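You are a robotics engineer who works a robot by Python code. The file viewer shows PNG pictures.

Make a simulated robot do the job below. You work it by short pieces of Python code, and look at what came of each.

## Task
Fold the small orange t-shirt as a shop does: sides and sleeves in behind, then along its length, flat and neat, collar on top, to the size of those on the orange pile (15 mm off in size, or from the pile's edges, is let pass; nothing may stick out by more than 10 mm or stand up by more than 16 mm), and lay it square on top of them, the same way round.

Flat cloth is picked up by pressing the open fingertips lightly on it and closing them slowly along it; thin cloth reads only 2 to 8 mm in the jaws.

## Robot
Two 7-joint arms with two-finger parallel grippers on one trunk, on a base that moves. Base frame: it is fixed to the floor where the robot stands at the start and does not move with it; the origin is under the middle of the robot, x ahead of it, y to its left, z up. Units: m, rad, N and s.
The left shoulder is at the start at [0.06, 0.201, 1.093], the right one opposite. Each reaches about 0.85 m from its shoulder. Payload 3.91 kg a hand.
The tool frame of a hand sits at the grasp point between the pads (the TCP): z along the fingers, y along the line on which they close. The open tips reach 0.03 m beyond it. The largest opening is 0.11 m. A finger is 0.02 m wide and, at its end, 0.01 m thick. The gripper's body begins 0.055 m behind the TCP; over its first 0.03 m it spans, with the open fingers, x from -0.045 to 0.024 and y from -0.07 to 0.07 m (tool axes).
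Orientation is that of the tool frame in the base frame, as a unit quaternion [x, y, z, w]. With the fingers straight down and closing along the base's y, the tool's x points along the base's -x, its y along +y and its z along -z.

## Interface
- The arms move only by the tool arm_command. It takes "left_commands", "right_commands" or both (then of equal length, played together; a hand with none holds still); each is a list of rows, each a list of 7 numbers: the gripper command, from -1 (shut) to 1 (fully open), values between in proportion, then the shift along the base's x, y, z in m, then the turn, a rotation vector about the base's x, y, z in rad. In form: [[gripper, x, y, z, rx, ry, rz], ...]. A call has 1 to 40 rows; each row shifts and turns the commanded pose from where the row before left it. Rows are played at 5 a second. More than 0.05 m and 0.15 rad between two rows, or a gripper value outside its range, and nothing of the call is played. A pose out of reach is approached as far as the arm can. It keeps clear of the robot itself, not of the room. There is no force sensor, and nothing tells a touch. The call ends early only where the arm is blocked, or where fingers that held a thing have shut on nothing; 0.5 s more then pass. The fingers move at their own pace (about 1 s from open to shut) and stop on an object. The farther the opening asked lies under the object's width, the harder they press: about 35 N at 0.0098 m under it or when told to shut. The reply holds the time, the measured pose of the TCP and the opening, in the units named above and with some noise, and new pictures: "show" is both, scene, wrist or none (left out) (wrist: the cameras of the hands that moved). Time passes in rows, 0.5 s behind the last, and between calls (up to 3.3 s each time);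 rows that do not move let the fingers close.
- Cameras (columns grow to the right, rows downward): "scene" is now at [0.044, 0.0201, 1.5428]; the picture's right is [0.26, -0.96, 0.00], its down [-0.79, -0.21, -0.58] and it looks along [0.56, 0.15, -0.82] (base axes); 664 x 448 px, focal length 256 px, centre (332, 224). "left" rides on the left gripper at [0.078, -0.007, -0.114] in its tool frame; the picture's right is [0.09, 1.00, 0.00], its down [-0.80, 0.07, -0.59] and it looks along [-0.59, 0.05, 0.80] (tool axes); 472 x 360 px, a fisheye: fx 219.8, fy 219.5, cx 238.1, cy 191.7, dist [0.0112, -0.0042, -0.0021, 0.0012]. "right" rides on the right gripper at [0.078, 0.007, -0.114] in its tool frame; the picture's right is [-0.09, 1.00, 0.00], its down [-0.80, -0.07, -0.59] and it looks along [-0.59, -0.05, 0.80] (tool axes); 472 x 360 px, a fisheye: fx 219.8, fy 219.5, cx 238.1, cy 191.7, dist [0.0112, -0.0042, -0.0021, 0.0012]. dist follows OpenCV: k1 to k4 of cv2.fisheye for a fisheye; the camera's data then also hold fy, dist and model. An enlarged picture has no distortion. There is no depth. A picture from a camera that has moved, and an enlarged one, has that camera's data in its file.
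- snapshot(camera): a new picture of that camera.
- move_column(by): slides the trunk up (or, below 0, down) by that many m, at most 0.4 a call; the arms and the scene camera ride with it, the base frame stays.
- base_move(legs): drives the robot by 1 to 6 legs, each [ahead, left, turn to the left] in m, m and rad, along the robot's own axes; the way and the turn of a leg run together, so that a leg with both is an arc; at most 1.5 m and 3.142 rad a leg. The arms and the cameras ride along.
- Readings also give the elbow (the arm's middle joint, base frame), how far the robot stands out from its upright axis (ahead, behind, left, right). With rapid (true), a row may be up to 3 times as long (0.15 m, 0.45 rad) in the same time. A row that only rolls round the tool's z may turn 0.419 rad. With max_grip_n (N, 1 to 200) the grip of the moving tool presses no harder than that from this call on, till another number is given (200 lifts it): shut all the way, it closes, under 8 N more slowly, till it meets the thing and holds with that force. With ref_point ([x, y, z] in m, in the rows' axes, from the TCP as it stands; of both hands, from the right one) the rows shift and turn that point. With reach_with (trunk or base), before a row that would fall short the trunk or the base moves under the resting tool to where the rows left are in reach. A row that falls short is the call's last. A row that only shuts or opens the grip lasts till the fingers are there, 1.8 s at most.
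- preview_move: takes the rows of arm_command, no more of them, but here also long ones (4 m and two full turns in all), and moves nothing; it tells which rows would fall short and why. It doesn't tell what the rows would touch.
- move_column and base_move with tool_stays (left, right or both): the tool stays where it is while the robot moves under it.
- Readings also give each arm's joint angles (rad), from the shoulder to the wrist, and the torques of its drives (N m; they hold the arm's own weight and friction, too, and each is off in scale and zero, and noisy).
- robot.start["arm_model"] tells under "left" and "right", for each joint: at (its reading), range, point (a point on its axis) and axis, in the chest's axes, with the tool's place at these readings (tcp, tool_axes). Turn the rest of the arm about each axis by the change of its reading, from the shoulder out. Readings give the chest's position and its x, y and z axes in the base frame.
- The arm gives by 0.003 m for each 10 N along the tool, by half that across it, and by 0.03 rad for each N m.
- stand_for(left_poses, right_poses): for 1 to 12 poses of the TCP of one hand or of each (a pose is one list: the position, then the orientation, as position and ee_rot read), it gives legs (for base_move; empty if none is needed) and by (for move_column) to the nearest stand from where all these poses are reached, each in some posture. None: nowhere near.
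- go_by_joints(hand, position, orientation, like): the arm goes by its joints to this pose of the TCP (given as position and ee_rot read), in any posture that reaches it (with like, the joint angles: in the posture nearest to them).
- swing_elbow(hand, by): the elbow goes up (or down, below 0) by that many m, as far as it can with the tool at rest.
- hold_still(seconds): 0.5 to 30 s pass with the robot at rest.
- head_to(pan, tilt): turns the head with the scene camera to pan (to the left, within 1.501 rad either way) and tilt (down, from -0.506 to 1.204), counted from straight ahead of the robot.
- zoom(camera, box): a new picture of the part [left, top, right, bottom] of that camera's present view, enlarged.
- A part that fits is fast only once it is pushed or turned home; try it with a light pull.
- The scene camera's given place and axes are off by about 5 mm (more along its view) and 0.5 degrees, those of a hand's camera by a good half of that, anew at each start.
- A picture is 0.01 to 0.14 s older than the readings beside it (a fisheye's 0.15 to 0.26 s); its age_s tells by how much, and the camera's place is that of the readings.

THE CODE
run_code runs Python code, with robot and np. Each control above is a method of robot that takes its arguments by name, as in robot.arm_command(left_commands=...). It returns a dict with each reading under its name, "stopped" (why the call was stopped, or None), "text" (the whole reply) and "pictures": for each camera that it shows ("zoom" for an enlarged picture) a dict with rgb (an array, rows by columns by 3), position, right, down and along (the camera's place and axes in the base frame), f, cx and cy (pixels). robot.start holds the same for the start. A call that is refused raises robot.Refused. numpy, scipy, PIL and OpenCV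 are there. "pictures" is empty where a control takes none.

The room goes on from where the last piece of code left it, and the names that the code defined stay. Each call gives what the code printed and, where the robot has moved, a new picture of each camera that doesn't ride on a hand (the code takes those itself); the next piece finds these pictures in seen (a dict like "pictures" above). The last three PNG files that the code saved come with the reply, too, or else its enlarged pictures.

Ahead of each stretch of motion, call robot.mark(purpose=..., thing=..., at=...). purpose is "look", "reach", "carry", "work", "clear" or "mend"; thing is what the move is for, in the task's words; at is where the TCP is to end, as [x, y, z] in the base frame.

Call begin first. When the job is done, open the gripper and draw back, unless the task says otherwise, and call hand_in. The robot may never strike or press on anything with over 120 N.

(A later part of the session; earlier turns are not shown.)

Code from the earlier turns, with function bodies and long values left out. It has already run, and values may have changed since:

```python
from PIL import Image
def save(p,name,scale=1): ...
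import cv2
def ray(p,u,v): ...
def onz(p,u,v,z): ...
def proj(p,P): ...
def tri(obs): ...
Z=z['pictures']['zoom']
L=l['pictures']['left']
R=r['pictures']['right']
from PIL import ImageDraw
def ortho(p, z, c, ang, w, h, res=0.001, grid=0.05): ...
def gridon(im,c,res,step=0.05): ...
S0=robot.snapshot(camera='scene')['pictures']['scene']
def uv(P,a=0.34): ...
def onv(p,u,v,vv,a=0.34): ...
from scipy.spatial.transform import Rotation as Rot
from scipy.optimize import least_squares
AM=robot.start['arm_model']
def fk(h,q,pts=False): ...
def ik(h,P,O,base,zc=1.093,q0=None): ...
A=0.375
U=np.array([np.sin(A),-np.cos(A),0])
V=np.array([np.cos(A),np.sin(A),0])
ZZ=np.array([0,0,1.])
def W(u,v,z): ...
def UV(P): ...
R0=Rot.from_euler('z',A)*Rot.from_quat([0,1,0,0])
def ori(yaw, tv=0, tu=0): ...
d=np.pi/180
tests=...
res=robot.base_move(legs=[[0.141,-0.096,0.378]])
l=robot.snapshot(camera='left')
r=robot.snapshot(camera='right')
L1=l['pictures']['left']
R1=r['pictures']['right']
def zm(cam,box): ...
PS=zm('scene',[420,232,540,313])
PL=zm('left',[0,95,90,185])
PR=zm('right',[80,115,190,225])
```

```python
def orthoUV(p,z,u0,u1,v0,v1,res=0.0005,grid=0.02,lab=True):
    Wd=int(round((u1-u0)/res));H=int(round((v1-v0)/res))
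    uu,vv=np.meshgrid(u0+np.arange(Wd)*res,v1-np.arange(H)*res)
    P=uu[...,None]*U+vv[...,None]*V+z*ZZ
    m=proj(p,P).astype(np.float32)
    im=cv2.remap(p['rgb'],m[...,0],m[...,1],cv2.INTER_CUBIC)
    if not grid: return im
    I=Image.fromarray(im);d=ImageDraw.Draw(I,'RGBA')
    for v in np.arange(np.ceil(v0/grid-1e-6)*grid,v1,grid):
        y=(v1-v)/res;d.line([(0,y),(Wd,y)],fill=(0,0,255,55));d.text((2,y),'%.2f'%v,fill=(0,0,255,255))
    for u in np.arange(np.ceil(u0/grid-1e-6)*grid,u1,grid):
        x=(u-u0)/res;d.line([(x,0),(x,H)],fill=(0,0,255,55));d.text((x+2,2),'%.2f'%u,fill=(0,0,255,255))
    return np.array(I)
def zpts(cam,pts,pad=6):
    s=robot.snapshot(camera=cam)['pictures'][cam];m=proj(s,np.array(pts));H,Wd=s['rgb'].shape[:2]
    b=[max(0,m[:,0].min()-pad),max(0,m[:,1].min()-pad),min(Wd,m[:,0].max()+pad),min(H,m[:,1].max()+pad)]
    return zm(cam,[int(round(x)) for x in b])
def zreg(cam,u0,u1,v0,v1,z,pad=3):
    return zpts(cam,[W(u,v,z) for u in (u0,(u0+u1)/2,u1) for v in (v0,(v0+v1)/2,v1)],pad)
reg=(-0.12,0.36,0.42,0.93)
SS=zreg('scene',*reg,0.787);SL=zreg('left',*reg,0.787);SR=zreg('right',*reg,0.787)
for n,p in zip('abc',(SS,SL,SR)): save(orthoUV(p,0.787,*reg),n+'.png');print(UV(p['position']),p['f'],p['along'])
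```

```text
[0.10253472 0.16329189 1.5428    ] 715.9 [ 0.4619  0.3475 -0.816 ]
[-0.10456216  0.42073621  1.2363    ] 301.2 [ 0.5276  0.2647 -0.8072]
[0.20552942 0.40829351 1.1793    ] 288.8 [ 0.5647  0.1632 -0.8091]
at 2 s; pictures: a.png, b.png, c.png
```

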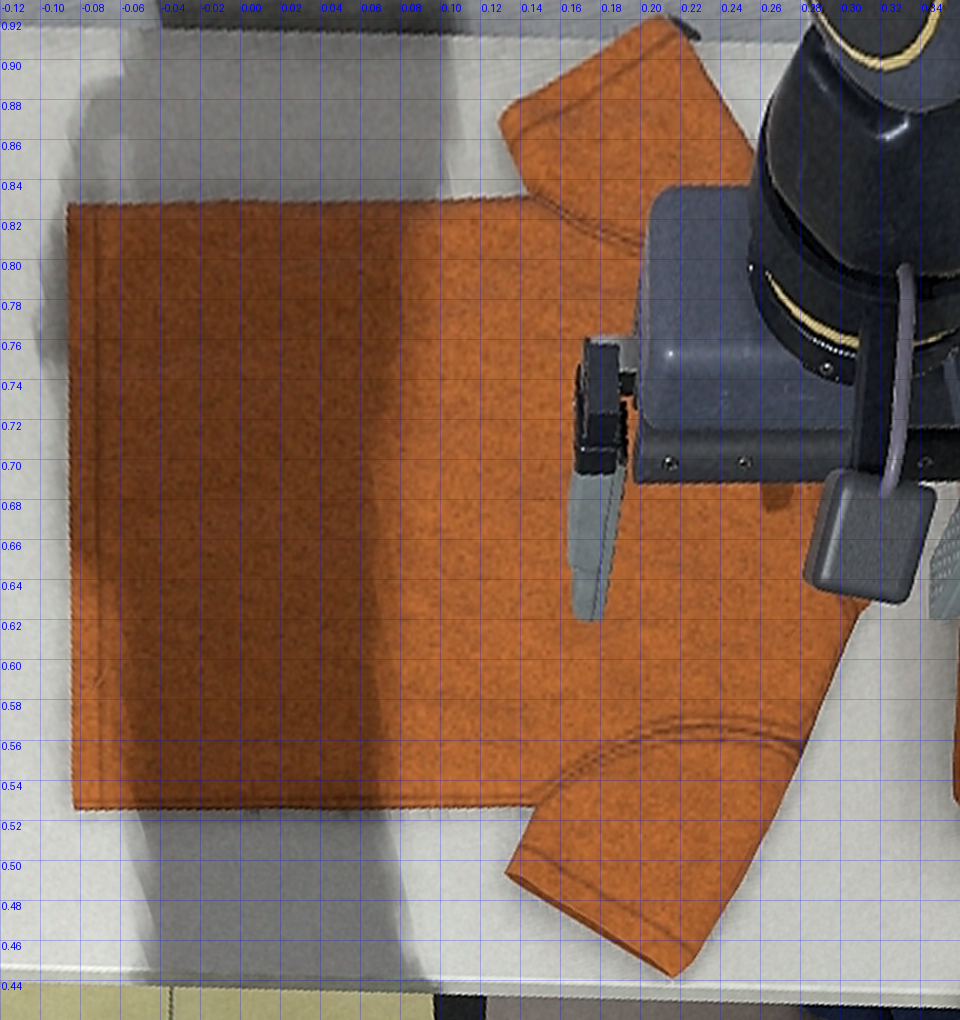

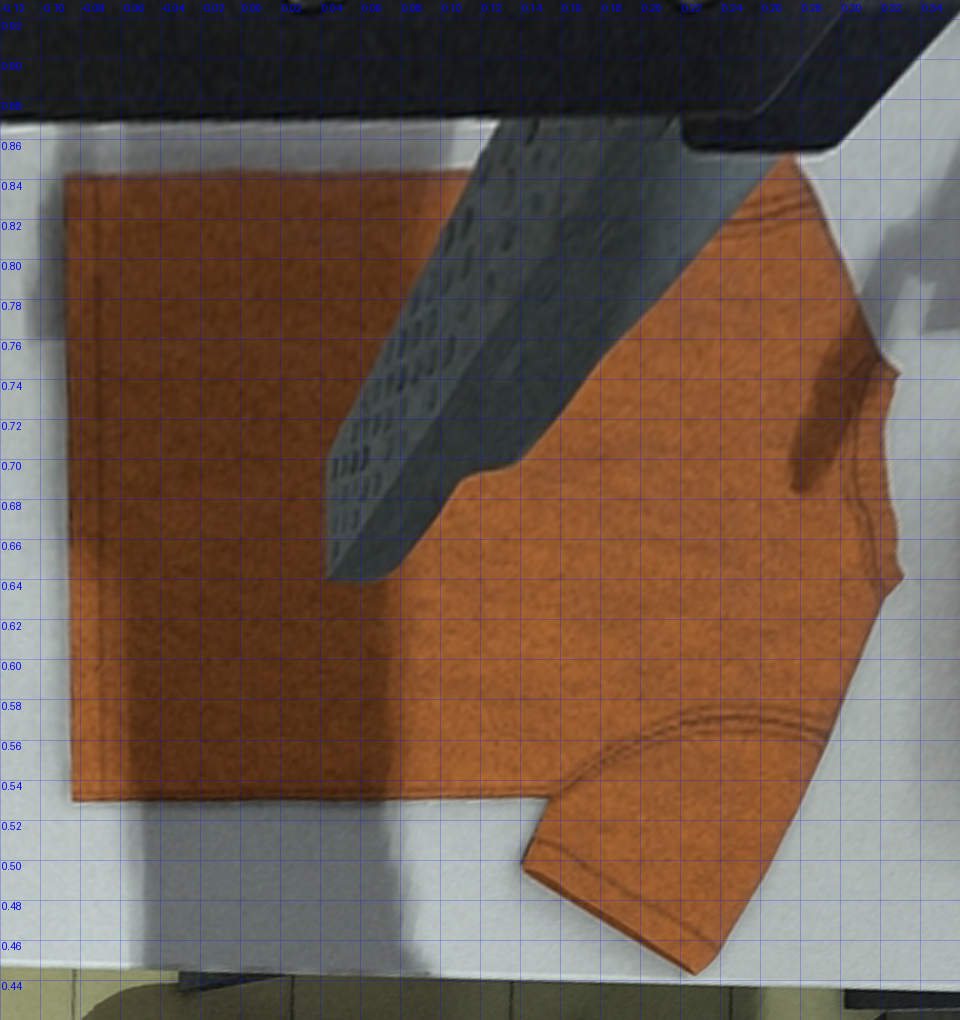

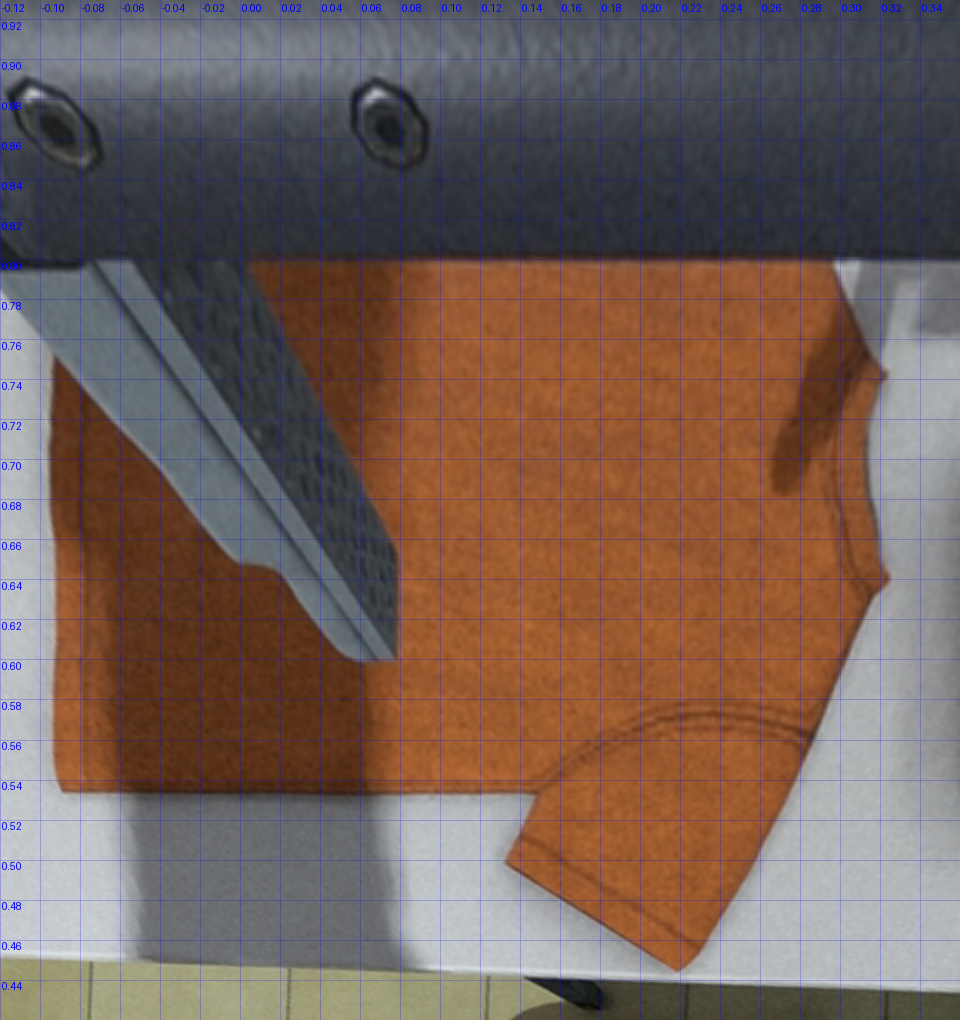

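```python
FL1=zm('left',[130,130,200,200]);FL2=zm('left',[285,140,355,210]);FR1=zm('right',[125,140,195,210]);FR2=zm('right',[280,130,350,200])
save(np.hstack([FL1['rgb'],FL2['rgb']]),'a.png',1.5);save(np.hstack([FR1['rgb'],FR2['rgb']]),'b.png',1.5)
st1=dict(res)
def toolP(st,h,p): return np.array(st[h+'_position'])+Rot.from_quat(st[h+'_ee_rot']).apply(p)
for n,p,h,s in (('FL1',FL1,'left',-1),('FL2',FL2,'left',1),('FR1',FR1,'right',-1),('FR2',FR2,'right',1)):
    print(n,p['rgb'].shape,p['f'],[(proj(p,toolP(st1,h,[x,s*0.055,0.03]))*1.5).round(1) for x in (0.01,-0.01)])
FS1=zm('scene',[235,170,325,230]);FS2=zm('scene',[372,218,462,278])
save(np.vstack([FS1['rgb'],FS2['rgb']]),'c.png',1.5)
for p,h in((FS1,'left'),(FS2,'right')):
    print([(proj(p,toolP(st1,h,[x,s*0.055,0.03]))*1.5).round(1) for s in(1,-1) for x in (0.01,-0.01)])
```

```text
FL1 (472, 472, 3) 1259.7 [array([377.5, 190.2]), array([404.4, 402.8])]
FL2 (472, 472, 3) 1236.3 [array([243.6, 207.2]), array([179.9, 401.5])]
FR1 (472, 472, 3) 1255.7 [array([426.4, 209.9]), array([491.9, 409. ])]
FR2 (472, 472, 3) 1240.2 [array([306.9, 199.6]), array([279.3, 411.1])]
[array([246.7, 346.5]), array([286.8, 277.4]), array([745.7, 455. ]), array([777.4, 381.9])]
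[array([222.3, 360.1]), array([235.3, 279.5]), array([776.7, 489.6]), array([779.2, 404. ])]
at 2 s; pictures: a.png, b.png, c.png
```

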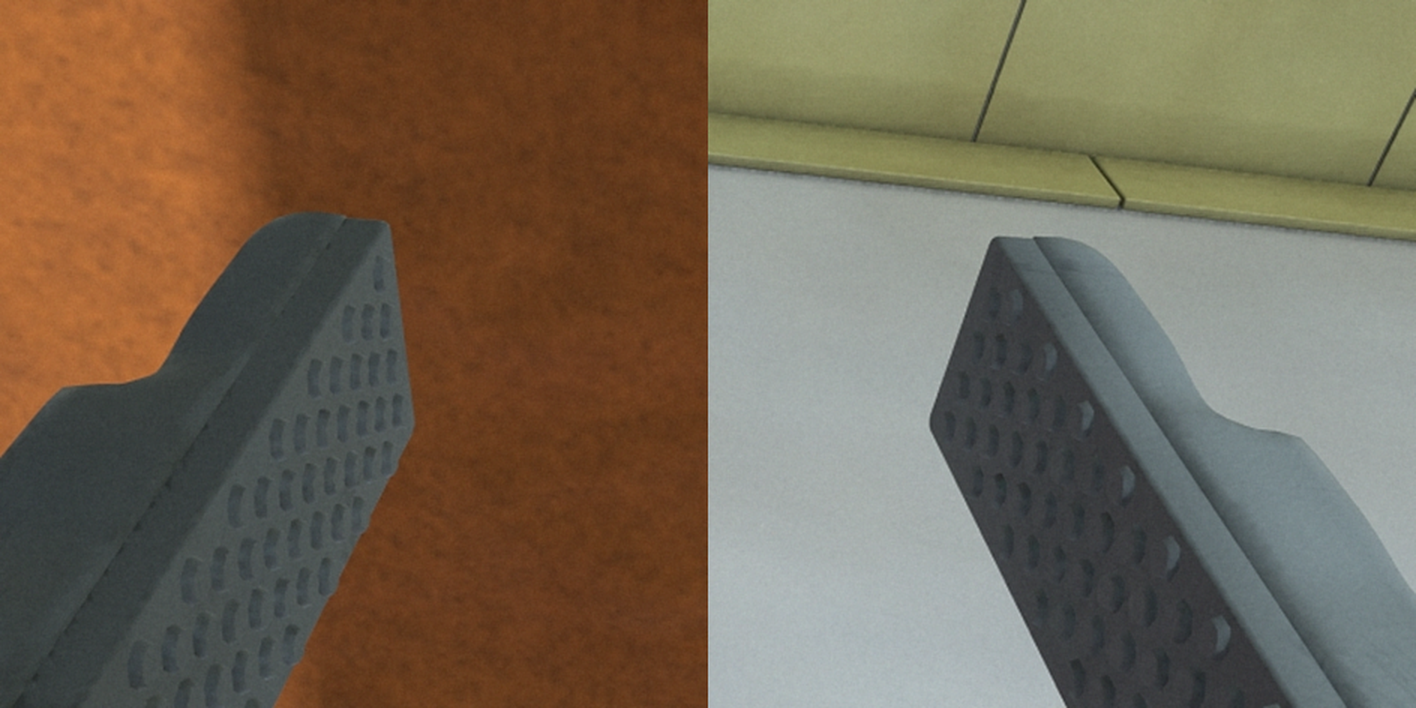

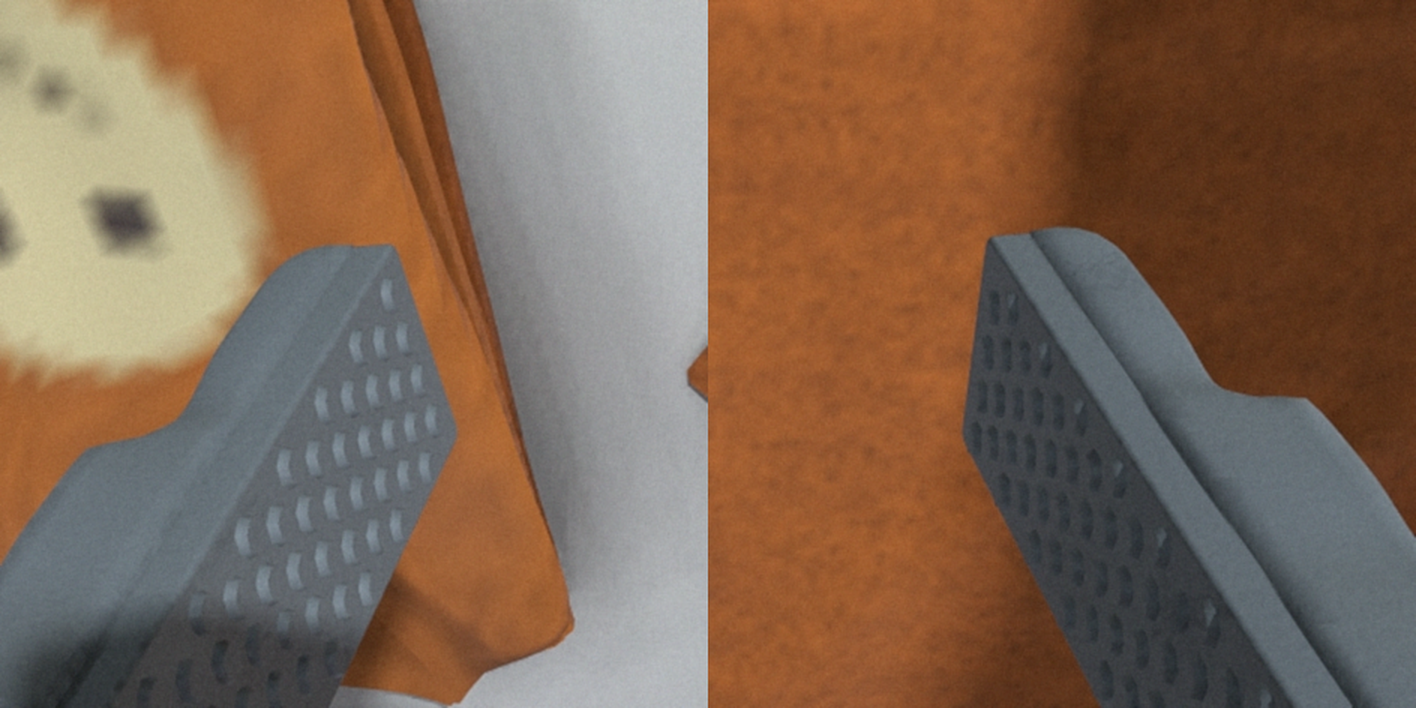

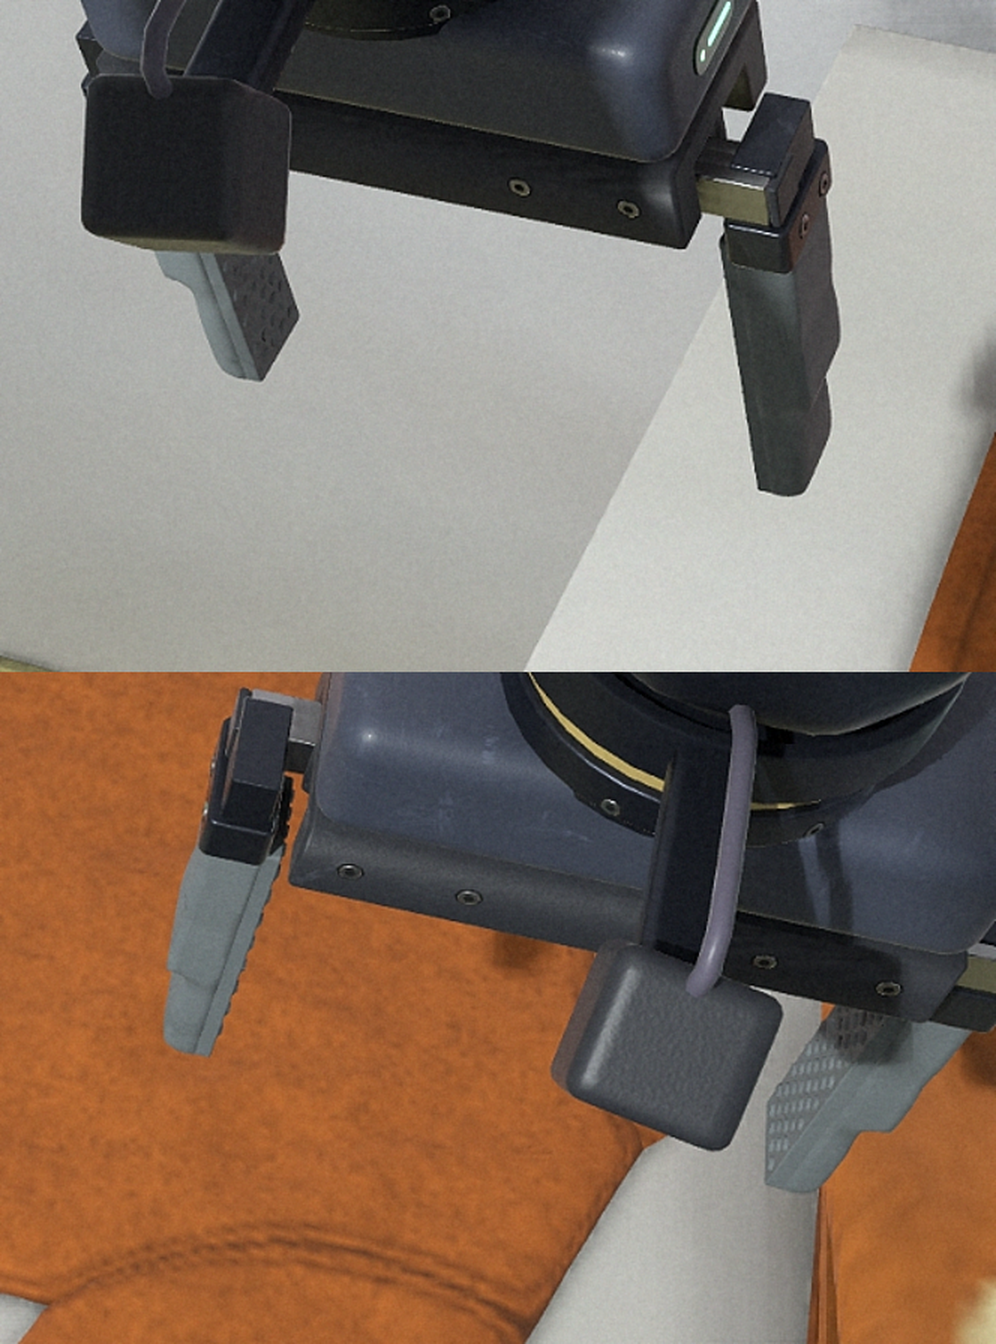

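```python
OFF={k:np.zeros(6) for k in('scene','left','right')}
SIG={'scene':np.r_[.004,.004,.007,[.007]*3],'left':np.r_[.002,.002,.003,[.004]*3],'right':np.r_[.002,.002,.003,[.004]*3]}
def cor(p,cam,off=None):
    o=OFF[cam] if off is None else off
    M=np.stack([p['right'],p['down'],p['along']],1);uu,_,vt=np.linalg.svd(M);M=uu@vt
    q=dict(p);q['position']=np.array(p['position'])+M@o[:3];M2=M@Rot.from_rotvec(o[3:]).as_matrix()
    q['right'],q['down'],q['along']=M2.T;return q
OBS=[] # (name,cam,pic,pixel,sigma_rad)
def addo(name,cam,p,xy,reg,z,res=0.0005,sig=0.0015,corrected=False):
    P=W(reg[0]+xy[0]*res,reg[3]-xy[1]*res,z);OBS.append((name,cam,p,proj(cor(p,cam) if corrected else p,P),sig))
for n,xy in dict(hn=(74,809),hf=(67,204),ap=(537,805),cl=(505,873),ct=(673,977),ss=(802,750)).items(): addo(n,'scene',SS,xy,reg,0.787,sig=0.001)
for n,xy in dict(hn=(73,801),hf=(64,177),ap=(552,797),cl=(521,865),ct=(695,975),ss=(829,740),cn=(904,577),cf=(901,374)).items(): addo(n,'left',SL,xy,reg,0.787)
for n,xy in dict(ap=(540,793),cl=(505,863),ct=(678,971),ss=(814,737),cn=(890,579),cf=(888,375)).items(): addo(n,'right',SR,xy,reg,0.787)
for n,a_,b_ in (('e1',(540,534),(555,435)),('e2',(662,563),(447,441))):
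    OBS.append((n,'scene',PS,np.array(a_)/2-.25,0.001));OBS.append((n,'right',PR,np.array(b_)/2-.25,0.0015))
OBS+= [('hn','left',L1,np.array([446,209])/2-.25,0.004),('hn','right',R1,np.array([769,240])/2-.25,0.004),
('tc','left',L1,np.array([584,149])/2-.25,0.004),('tc','right',R1,np.array([859,183])/2-.25,0.004),
('tc','left',L,np.array([612,163])/2-.25,0.005),('tc','right',R,np.array([872,192])/2-.25,0.005),
('hn','left',L,np.array([509,261])/2-.25,0.004),('hn','right',R,np.array([807,286])/2-.25,0.004),('hn','scene',Z,np.array([97,247.5]),0.002)]
TIP=[(FL1,'left','left',-1,1,(389,222)),(FL1,'left','left',-1,-1,(415,428)),(FL2,'left','left',1,1,(286,237)),(FL2,'left','left',1,-1,(222,425)),
(FR1,'right','right',-1,1,(394,245)),(FR1,'right','right',-1,-1,(458,437)),(FR2,'right','right',1,1,(281,238)),(FR2,'right','right',1,-1,(254,437)),
(FS1,'scene','left',1,1,(263,381)),(FS1,'scene','left',1,-1,(300,317)),(FS1,'scene','left',-1,1,(759,490)),
(FS2,'scene','right',1,1,(210,384)),(FS2,'scene','right',-1,1,(766,511)),(FS2,'scene','right',-1,-1,(767,431))]
def bundle():
    names=sorted({o[0] for o in OBS});cams=list(OFF)
    X0=[tri([(o[2],*o[3]) for o in OBS if o[0]==n])[0] for n in names]
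    x0=np.r_[np.zeros(18),[.01,.055,.03],np.ravel(X0)]
    def f(x):
        off={c:x[6*i:6*i+6] for i,c in enumerate(cams)};g=x[18:21];X=x[21:].reshape(-1,3);r=[]
        for c in cams: r+=list(off[c]/SIG[c])
        r+=list((g-[.0097,.055,.0295])/[.0007,.0005,.001])
        for n,c,p,px,s in OBS: r+=list((proj(cor(p,c,off[c]),X[names.index(n)])-px)/p['f']/s)
        for p,c,h,sy,sx,px in TIP: r+=list((proj(cor(p,c,off[c]),toolP(st1,h,g*[sx,sy,1]))-(np.array(px)+.5)/1.5+.5)/p['f']/0.002)
        return np.array(r)
    s=least_squares(f,x0,x_scale=0.001,loss='soft_l1');C=np.linalg.inv(s.jac.T@s.jac);sd=np.sqrt(np.diag(C))
    for i,c in enumerate(cams): OFF[c]=s.x[6*i:6*i+6];print(c,(OFF[c]*1000).round(1))
    print('tip',s.x[18:21].round(4),'rms',np.sqrt(np.mean(s.fun**2)).round(2))
    for i,n in enumerate(names): print(n,UV(s.x[21+3*i:24+3*i]).round(4),sd[23+3*i].round(4))
bundle()
```

```text
scene [-2.1 -6.6 -9.5  0.8  2.5  2.9]
left [-2.8 -2.5  2.2 -1.4  2.6  4. ]
right [ 2.1 -2.1 -1.   0.   2.9 -2.5]
tip [0.0096 0.0554 0.0292] rms 0.5
ap [0.1484 0.5275 0.7979] 0.0025
cf [0.3167 0.731  0.798 ] 0.0037
cl [0.132  0.4934 0.7996] 0.0024
cn [0.3184 0.633  0.7971] 0.0035
ct [0.2158 0.4411 0.7994] 0.0026
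e1 [0.418  0.5685 0.8262] 0.0066
e2 [0.4484 0.5668 0.8284] 0.0059
hf [-0.0869  0.8322  0.7945] 0.0071
hn [-0.0832  0.5256  0.8003] 0.0032
ss [0.281  0.5545 0.7989] 0.003
tc [-0.2115  0.4509  0.7906] 0.0046
at 2 s; pictures: none, as the robot has not moved
```

```python
regp=(0.32,0.56,0.48,0.76)
save(orthoUV(cor(PS,'scene'),0.825,*regp,res=0.0003,grid=0.01),'a.png')
save(orthoUV(cor(PR,'right'),0.825,*regp,res=0.0003,grid=0.01),'b.png')
PL2=zreg('left',0.33,0.54,0.5,0.74,0.82)
save(orthoUV(cor(PL,'left'),0.825,*regp,res=0.0003,grid=0.01),'c.png')
```

```text
at 2 s; pictures: a.png, b.png, c.png
```

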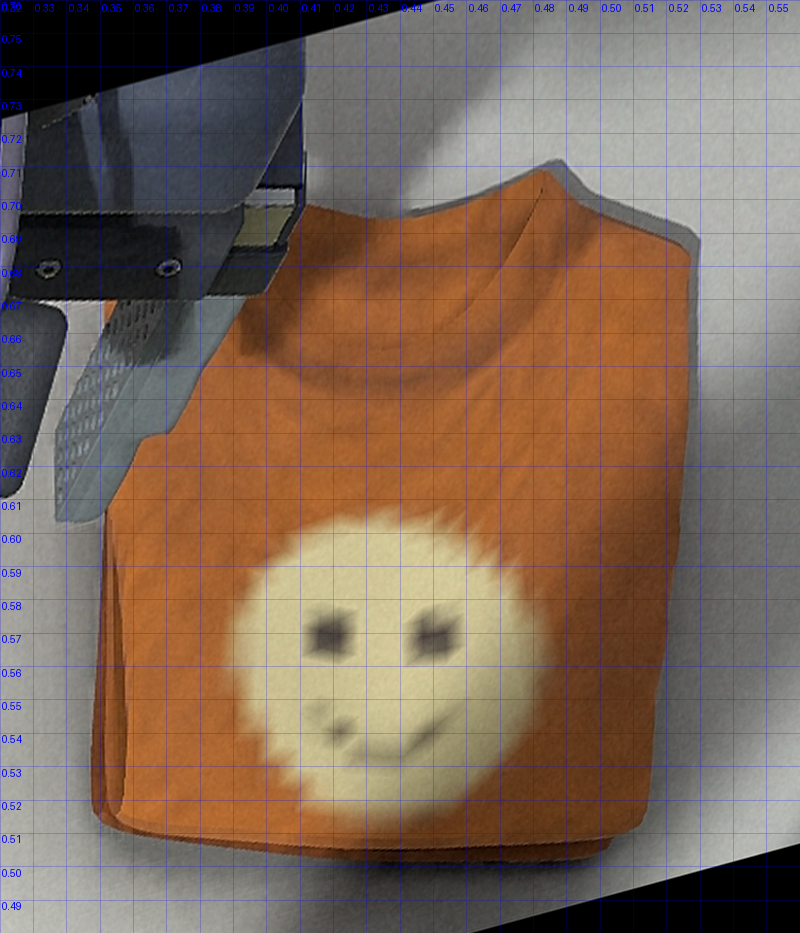

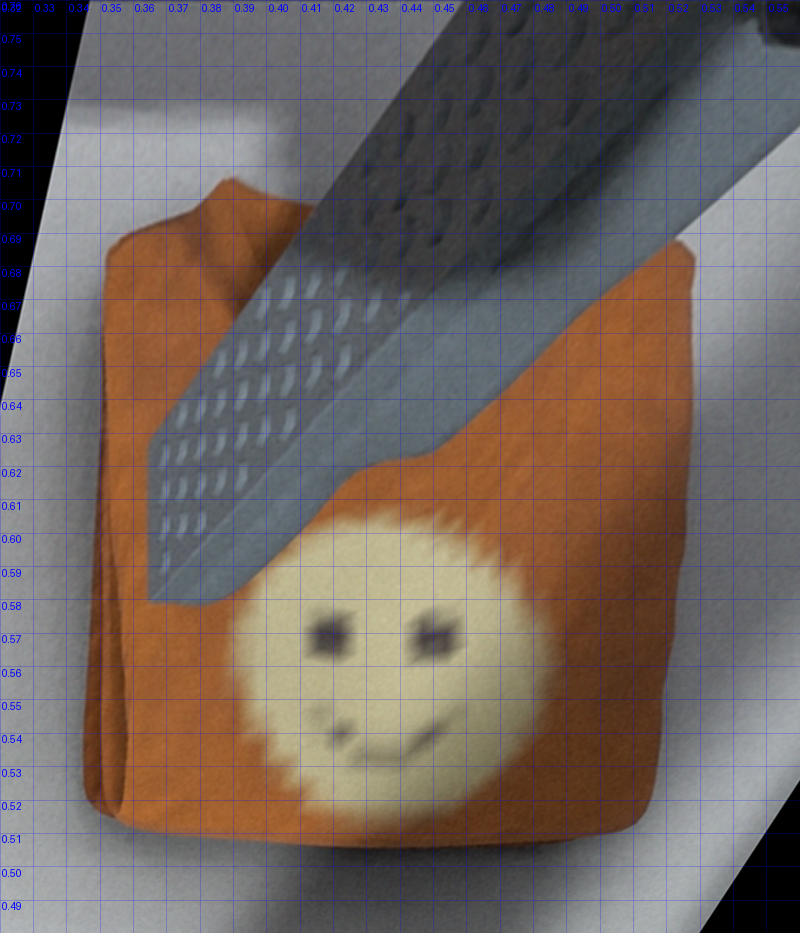

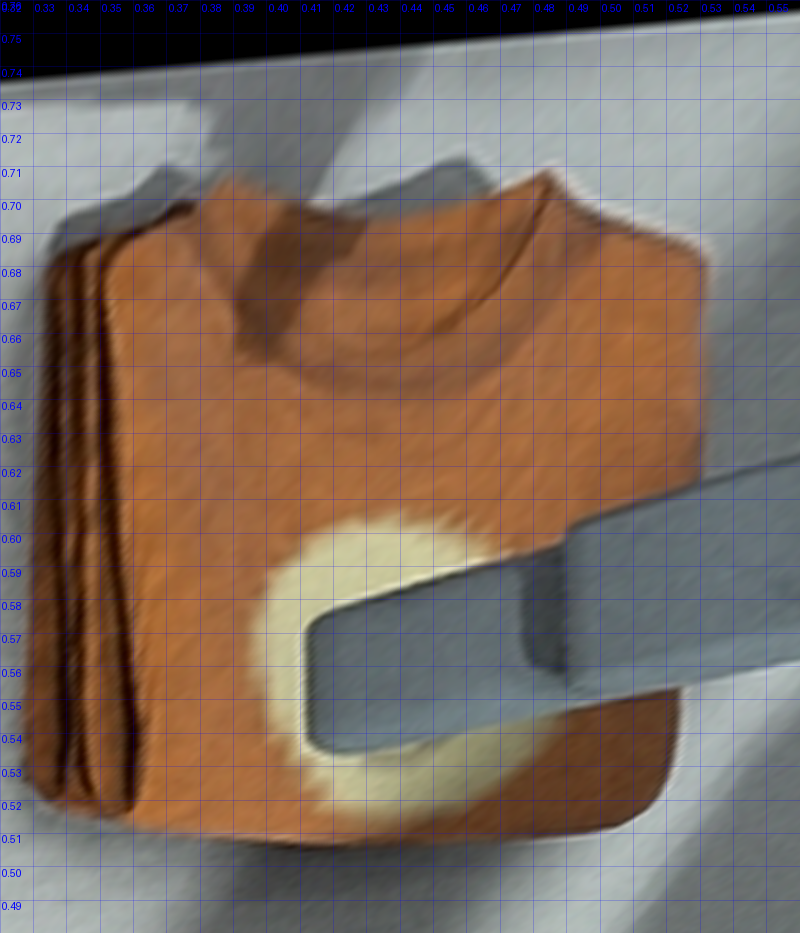

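```python
from scipy.spatial.transform import Slerp
CMD={h:[np.array(res[h+'_position']),Rot.from_quat(res[h+'_ee_rot']),1.0] for h in('left','right')}
def G(w): return float(np.clip(2*w/0.11-1,-1,1))
def tipTCP(p,o): return W(*p)-o.apply([0,0,0.0295])   # TCP for a fingertip point given in (u,v,z)
def ease(n): 
    t=np.arange(1,n+1)/n; return 0.5*t+0.5*(0.5-0.5*np.cos(np.pi*t)) if n>2 else t
def seg(a,b,n,e=True):
    t=ease(n) if e else np.arange(1,n+1)/n
    sl=Slerp([0,1],Rot.concatenate([a[1],b[1]]))
    return [[a[0]+(b[0]-a[0])*s,sl(min(s,1.)),a[2]+(b[2]-a[2])*s] for s in t]
def rows(h,path):
    out=[];p=CMD[h]
    for q in path:
        out.append([float(np.clip(q[2],-1,1))]+list(map(float,q[0]-p[0]))+list(map(float,(q[1]*p[1].inv()).as_rotvec())));p=q
    return out
def tipnow(r,h): return UV(toolP(r,h,[0,0,0.0295]))
def report(r):
    print('t',r['time_s'],'stopped',r['stopped'])
    for h in('left','right'):
        print(h,'tip',tipnow(r,h).round(4),'err mm',(UV(np.array(r[h+'_position'])-CMD[h][0])*1000).round(1),'rot',(Rot.from_quat(r[h+'_ee_rot'])*CMD[h][1].inv()).magnitude().round(3),'open',r[h+'_opening'],'q',r[h+'_joint angles'],'tau',r[h+'_joint torques'],'elb',UV(r[h+'_elbow']).round(2))
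    print('chest',UV(r['chest position']).round(3))
def play(left=None,right=None,preview=False,**kw):
    global last
    a={}
    if left: a['left_commands']=rows('left',left)
    if right: a['right_commands']=rows('right',right)
    if preview:
        for k,v in a.items(): v=np.array(v);print(k,len(v),'max step',np.linalg.norm(v[:,1:4],axis=1).max().round(3),np.linalg.norm(v[:,4:],axis=1).max().round(3))
        print(robot.preview_move(**a)['text']);return
    r=robot.arm_command(**a,**kw)
    if left: CMD['left']=list(left[-1])
    if right: CMD['right']=list(right[-1])
    last=r;report(r)
    if r['stopped']: print(r['text'])
    return r
def pose(p,o,g): return [tipTCP(p,o),o,g]
oL=ori(-90*d);oR=ori(90*d)
pl=seg(CMD['left'],pose((-0.068,0.543,0.83),oL,G(0.032)),15)
pr=seg(CMD['right'],pose((0.211,0.464,0.83),oR,G(0.034)),15)
play(pl,pr,preview=True)
robot.mark(purpose='reach',thing='near hem corner and sleeve of the orange t-shirt',at=list(pr[-1][0]))
r2=play(pl,pr,show='wrist')
L2=r2['pictures']['left'];R2=r2['pictures']['right'];save(L2,'l.png',2);save(R2,'r.png',2)
```

```text
left_commands 15 max step 0.023 0.135
right_commands 15 max step 0.018 0.135
every row is in reach
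t 5.8 stopped None
Traceback (most recent call last):
  File "code12", line 43, in <module>
    r2=play(pl,pr,show='wrist')
  File "code12", line 34, in play
    last=r;report(r)
           ~~~~~~^^^
  File "code12", line 21, in report
    print(h,'tip',tipnow(r,h).round(4),'err mm',(UV(np.array(r[h+'_position'])-CMD[h][0])*1000).round(1),'rot',(Rot.from_quat(r[h+'_ee_rot'])*CMD[h][1].inv()).magnitude().round(3),'open',r[h+'_opening'],'q',r[h+'_joint angles'],'tau',r[h+'_joint torques'],'elb',UV(r[h+'_elbow']).round(2))
                                                                                                               ^^^^^^^^^^^^^^^^^^^^^^^^^^^^^^^^^^^^^^^^^^^^^^^^^^^^^^^^^^^^^^^^^
AttributeError: 'float' object has no attribute 'round'
at 6 s; pictures: scene
```

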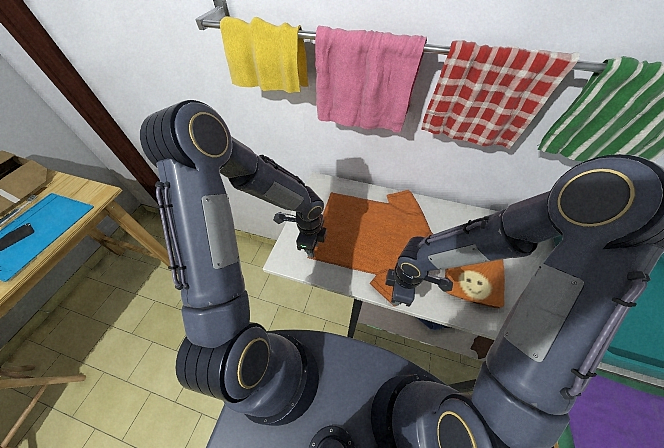

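```python
def report(r):
    print('t',r['time_s'],'stopped',r['stopped'])
    for h in('left','right'):
        print(h,'tip',tipnow(r,h).round(4),'err mm',(UV(np.array(r[h+'_position'])-CMD[h][0])*1000).round(1),'rot',round(float((Rot.from_quat(r[h+'_ee_rot'])*CMD[h][1].inv()).magnitude()),3),'open',r[h+'_opening'],'q',r[h+'_joint angles'],'tau',r[h+'_joint torques'],'elb',UV(r[h+'_elbow']).round(2))
    print('chest',UV(r['chest position']).round(3))
r2=last;report(r2)
L2=zm('left',[120,40,360,230]);R2=zm('right',[120,40,360,230])
rgL=(-0.12,0.0,0.49,0.61);rgR=(0.11,0.31,0.42,0.62)
save(np.hstack([L2['rgb'],R2['rgb']]),'a.png',1.5)
L2b=zreg('left',*rgL,0.798);R2b=zreg('right',*rgR,0.798)
save(orthoUV(cor(L2b,'left'),0.798,*rgL,res=0.0002,grid=0.01),'b.png');save(orthoUV(cor(R2b,'right'),0.798,*rgR,res=0.00025,grid=0.01),'c.png')
```

```text
t 5.8 stopped None
left tip [-0.0679  0.5421  0.8303] err mm [ 0.  -0.9  0.3] rot 0.006 open 0.0322 q [0.051, 0.735, 0.07, 1.96, -0.766, 0.586, -0.897] tau [-6.7, -10.85, 2.33, -1.43, -0.04, -0.01, 0.05] elb [-0.18  0.4   1.32]
right tip [0.211  0.463  0.8305] err mm [ 0.1 -0.9  0.5] rot 0.002 open 0.0342 q [-0.243, 0.775, 0.096, 2.169, -0.937, 0.499, -0.356] tau [-4.38, -15.23, 1.56, -2.49, 0.06, -0.03, 0.03] elb [0.35 0.41 1.34]
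chest [0.122 0.121 1.093]
at 6 s; pictures: a.png, b.png, c.png
```

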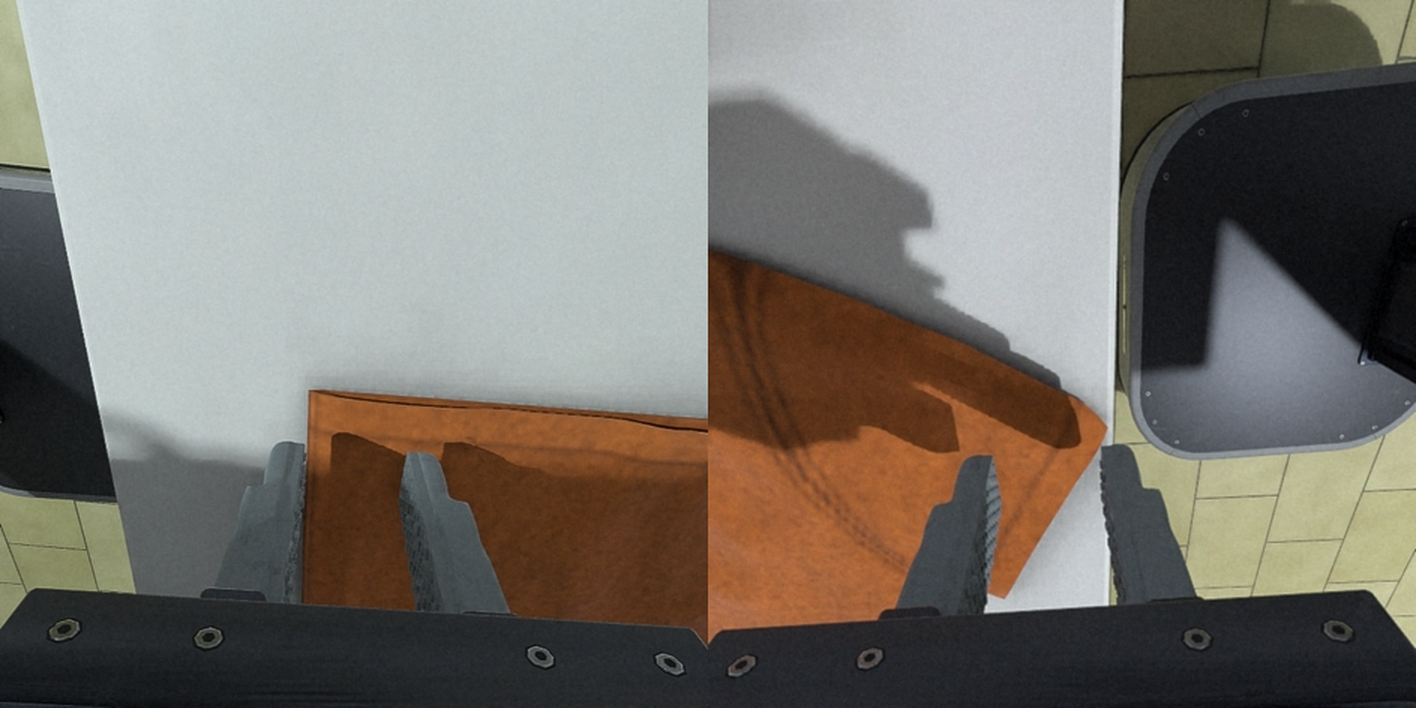

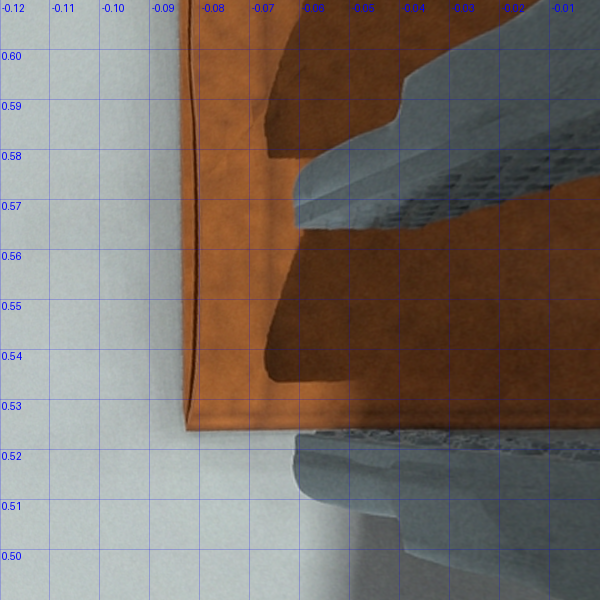

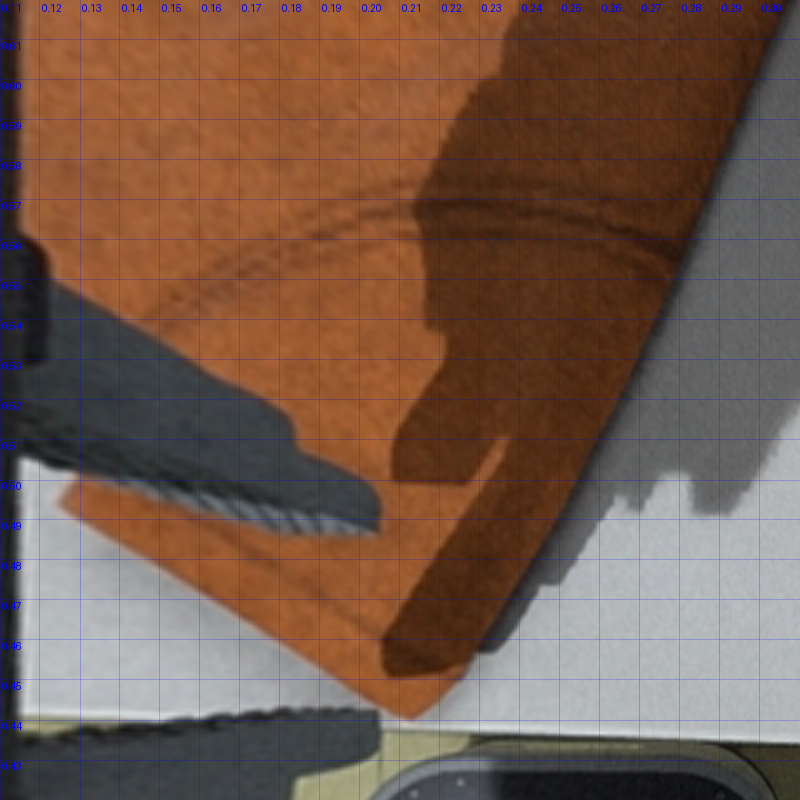

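```python
addo('hn','left',L2b,(187,431),rgL,0.798,res=0.0002,sig=0.003,corrected=True)
for n,xy in dict(ct=(412,719),cl=(57,503),ss=(688,262)).items(): addo(n,'right',R2b,xy,rgR,0.798,res=0.00025,sig=0.003,corrected=True)
bundle()
a=zpts('left',[W(-0.09,0.51,0.79),W(-0.04,0.58,0.83)],2);b=zpts('right',[W(0.24,0.43,0.79),W(0.18,0.5,0.83)],2)
save(np.hstack([a['rgb'],b['rgb']]),'a.png',1.5)
S2=zreg('scene',-0.12,0.36,0.6,0.95,0.798);save(orthoUV(cor(S2,'scene'),0.799,-0.12,0.36,0.6,0.95),'b.png')
Sx=robot.snapshot(camera='scene')['pictures']['scene']
for nm,p0,p1 in [('pink BL',(260,106),(316,120)),('pink BR',(346,105),(403,131)),('red BL',(362,97),(422,129)),('red BR',(432,98),(520,149))]:
    X,e=tri([(cor(S0,'scene'),*p0),(cor(Sx,'scene'),*p1)]);print(nm,UV(X).round(3),e,UV(onv(cor(Sx,'scene'),*p1,0.85)).round(3))
```

```text
scene [-1.2 -7.4 -9.2 -0.7  0.8  3.3]
left [-2.9 -2.   2.4  1.4  3.   3.4]
right [ 1.5 -1.9 -0.7  2.   6.1 -2.1]
tip [0.0096 0.0554 0.0292] rms 0.64
ap [0.1478 0.5268 0.7987] 0.0018
cf [0.3151 0.7295 0.7987] 0.0028
cl [0.1311 0.4926 0.8019] 0.0019
cn [0.317  0.6318 0.7981] 0.0026
ct [0.2148 0.4406 0.8011] 0.0015
e1 [0.4182 0.5693 0.8237] 0.0073
e2 [0.4487 0.5676 0.826 ] 0.0065
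hf [-0.0871  0.8304  0.7949] 0.0066
hn [-0.0835  0.5243  0.8014] 0.0018
ss [0.2814 0.5544 0.798 ] 0.0018
tc [-0.211   0.4498  0.7927] 0.0041
pink BL [-0.143  0.853  1.097] [0.0076, 0.0076] [-0.14   0.855  1.087]
pink BR [0.131 0.854 1.093] [0.0043, 0.0043] [0.129 0.846 1.103]
red BL [0.177 0.824 1.131] [0.0017, 0.0017] [0.178 0.844 1.119]
red BR [0.519 1.011 1.   ] [0.0074, 0.0074] [0.438 0.835 1.111]
at 6 s; pictures: a.png, b.png
```

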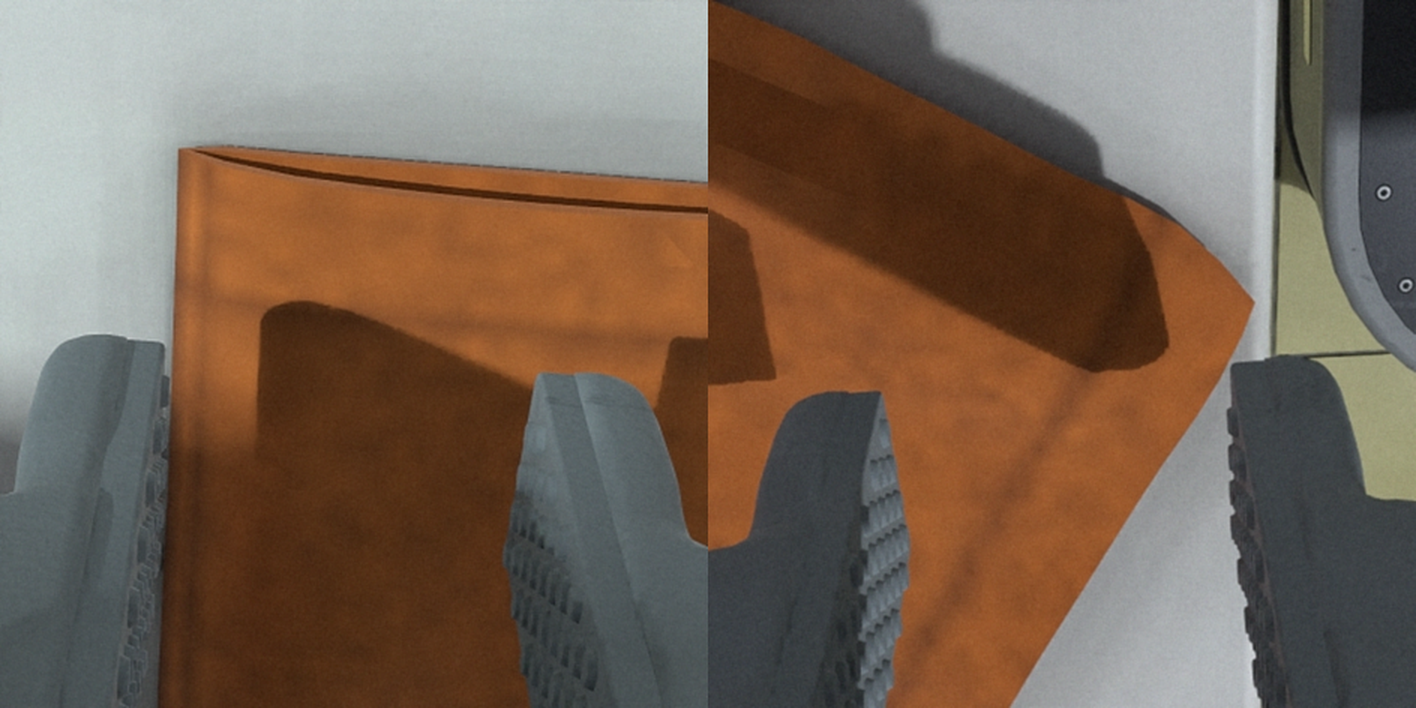

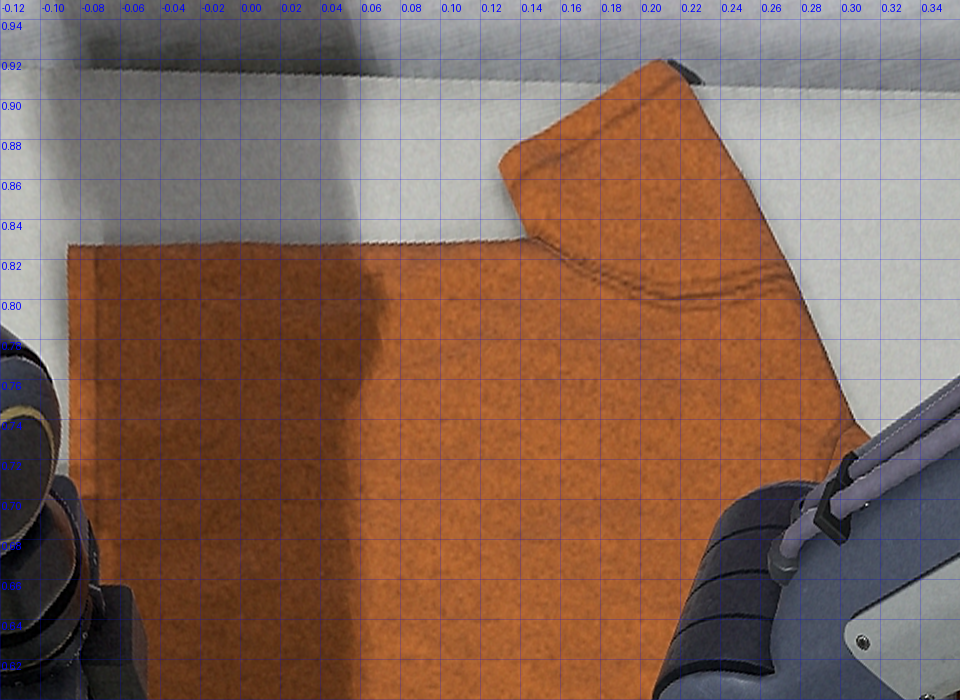

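```python
def look(name='a.png',half=0.045):
    ims=[]
    for h in('left','right'):
        pts=[toolP(last,h,[x,y,0.03]) for x in(-half*0.8,half*0.8) for y in(-half,half)]
        ims.append(zpts(h,pts,2)['rgb'])
    save(np.hstack(ims),name,1.5)
a=pose((-0.068,0.5458,0.803),oL,G(0.032));b=pose((0.212,0.468,0.803),oR,G(0.034))
pl=seg(CMD['left'],a,3)+seg(a,pose((-0.068,0.5458,0.7965),oL,G(0.032)),3)
pr=seg(CMD['right'],b,3)+seg(b,pose((0.212,0.468,0.7965),oR,G(0.034)),3)
robot.mark(purpose='reach',thing='near hem corner and sleeve of the orange t-shirt',at=list(pr[-1][0]))
r=play(pl,pr);look()
```

```text
t 7.3 stopped None
left tip [-0.0679  0.5441  0.8022] err mm [-0.  -1.9  5.7] rot 0.009 open 0.0319 q [0.04, 0.815, 0.023, 1.939, -0.813, 0.513, -0.857] tau [-5.56, -6.63, 0.47, -0.68, -0.13, -0.23, 0.07] elb [-0.17  0.42  1.31]
right tip [0.2119 0.4666 0.8026] err mm [ 0.  -1.4  6.1] rot 0.003 open 0.0342 q [-0.265, 0.867, 0.023, 2.143, -1.012, 0.415, -0.298] tau [-3.76, -8.36, 0.68, -1.3, 0.09, -0.3, 0.06] elb [0.33 0.43 1.32]
chest [0.123 0.12  1.094]
at 7 s; pictures: scene, a.png
```

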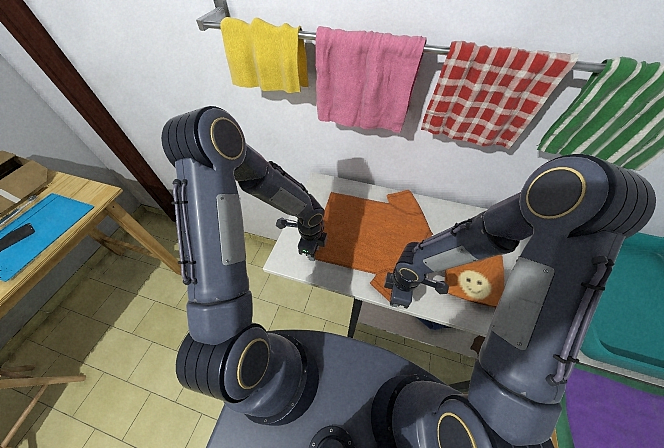

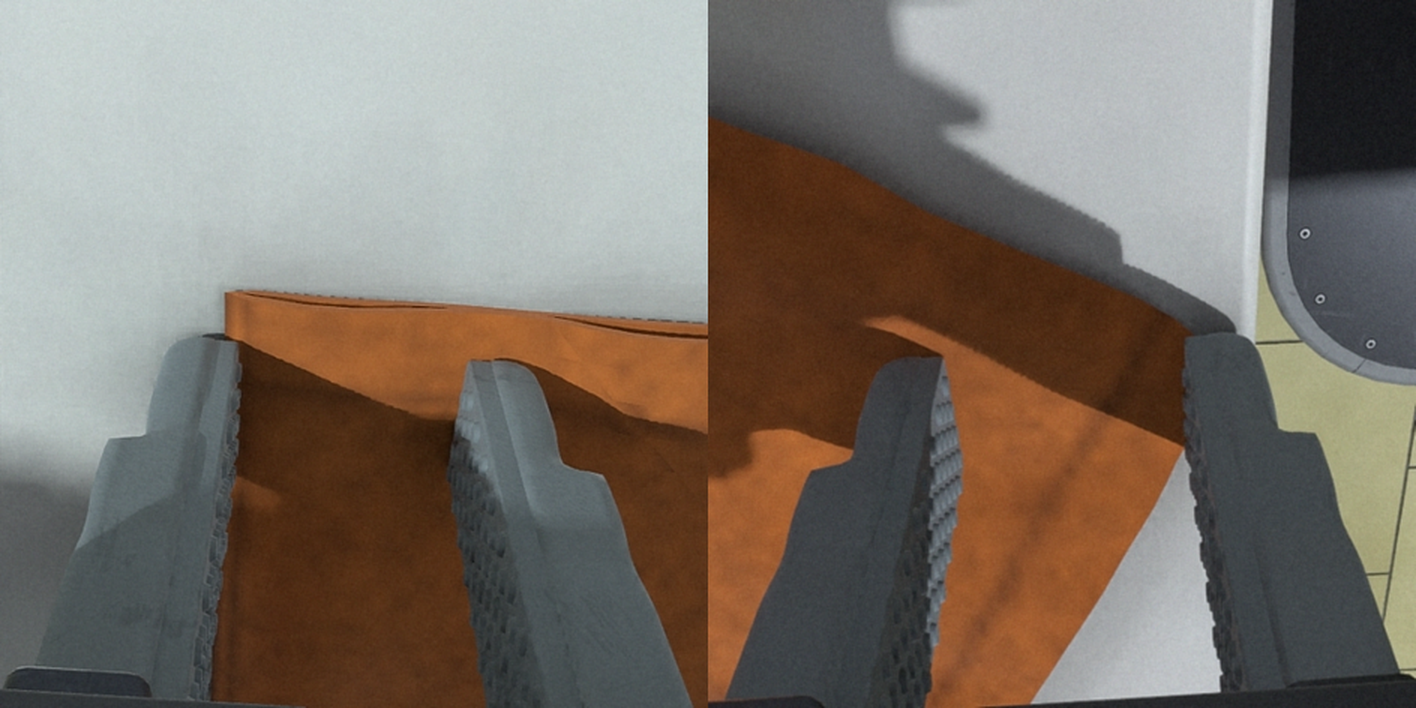

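```python
robot.mark(purpose='work',thing='pinch the near side of the orange t-shirt',at=list(CMD['right'][0]+[0,0,0.003]))
def sh(h,du=0,dv=0,dz=0,g=None,base=None):
    c=CMD[h] if base is None else base
    return [c[0]+W(du,dv,dz),c[1],c[2] if g is None else g]
r=play([sh('left',dz=0.003)],[sh('right',dz=0.003)])
if tipnow(r,'left')[2]<0.8035 and tipnow(r,'right')[2]<0.8038:
    pl=[sh('left',g=G(w)) for w in (0.028,0.024,0.020,0.016,0.012,0.008,0.004,0,0)]
    pr=[sh('right',g=G(w)) for w in (0.030,0.026,0.022,0.017,0.012,0.008,0.004,0,0)]
    r=play(pl,pr)
look()
```

```text
t 7.8 stopped None
left tip [-0.068   0.5443  0.8025] err mm [-0.  -1.7  3. ] rot 0.006 open 0.0319 q [0.042, 0.812, 0.026, 1.939, -0.812, 0.518, -0.859] tau [-5.47, -9.77, 1.8, -1.11, -0.03, -0.09, -0.02] elb [-0.17  0.42  1.31]
right tip [0.212  0.4668 0.8028] err mm [ 0.  -1.2  3.3] rot 0.002 open 0.0342 q [-0.264, 0.864, 0.028, 2.143, -1.007, 0.422, -0.304] tau [-3.23, -12.98, 1.11, -1.89, 0.02, -0.19, -0.03] elb [0.34 0.43 1.32]
chest [0.123 0.12  1.093]
t 12.2 stopped None
left tip [-0.0678  0.5453  0.8028] err mm [ 0.2 -0.7  3.3] rot 0.008 open 0.0038 q [0.044, 0.812, 0.028, 1.939, -0.812, 0.518, -0.866] tau [-5.58, -8.6, 1.36, -0.2, 0.07, 0.08, 0.02] elb [-0.17  0.42  1.31]
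right tip [0.2116 0.4676 0.8028] err mm [-0.2 -0.6  3.3] rot 0.01 open 0.0032 q [-0.267, 0.862, 0.019, 2.149, -1.016, 0.408, -0.298] tau [-3.38, -13.04, 0.67, -0.68, 0.06, 0.07, 0.02] elb [0.33 0.43 1.32]
chest [0.122 0.121 1.093]
at 12 s; pictures: scene, a.png
```

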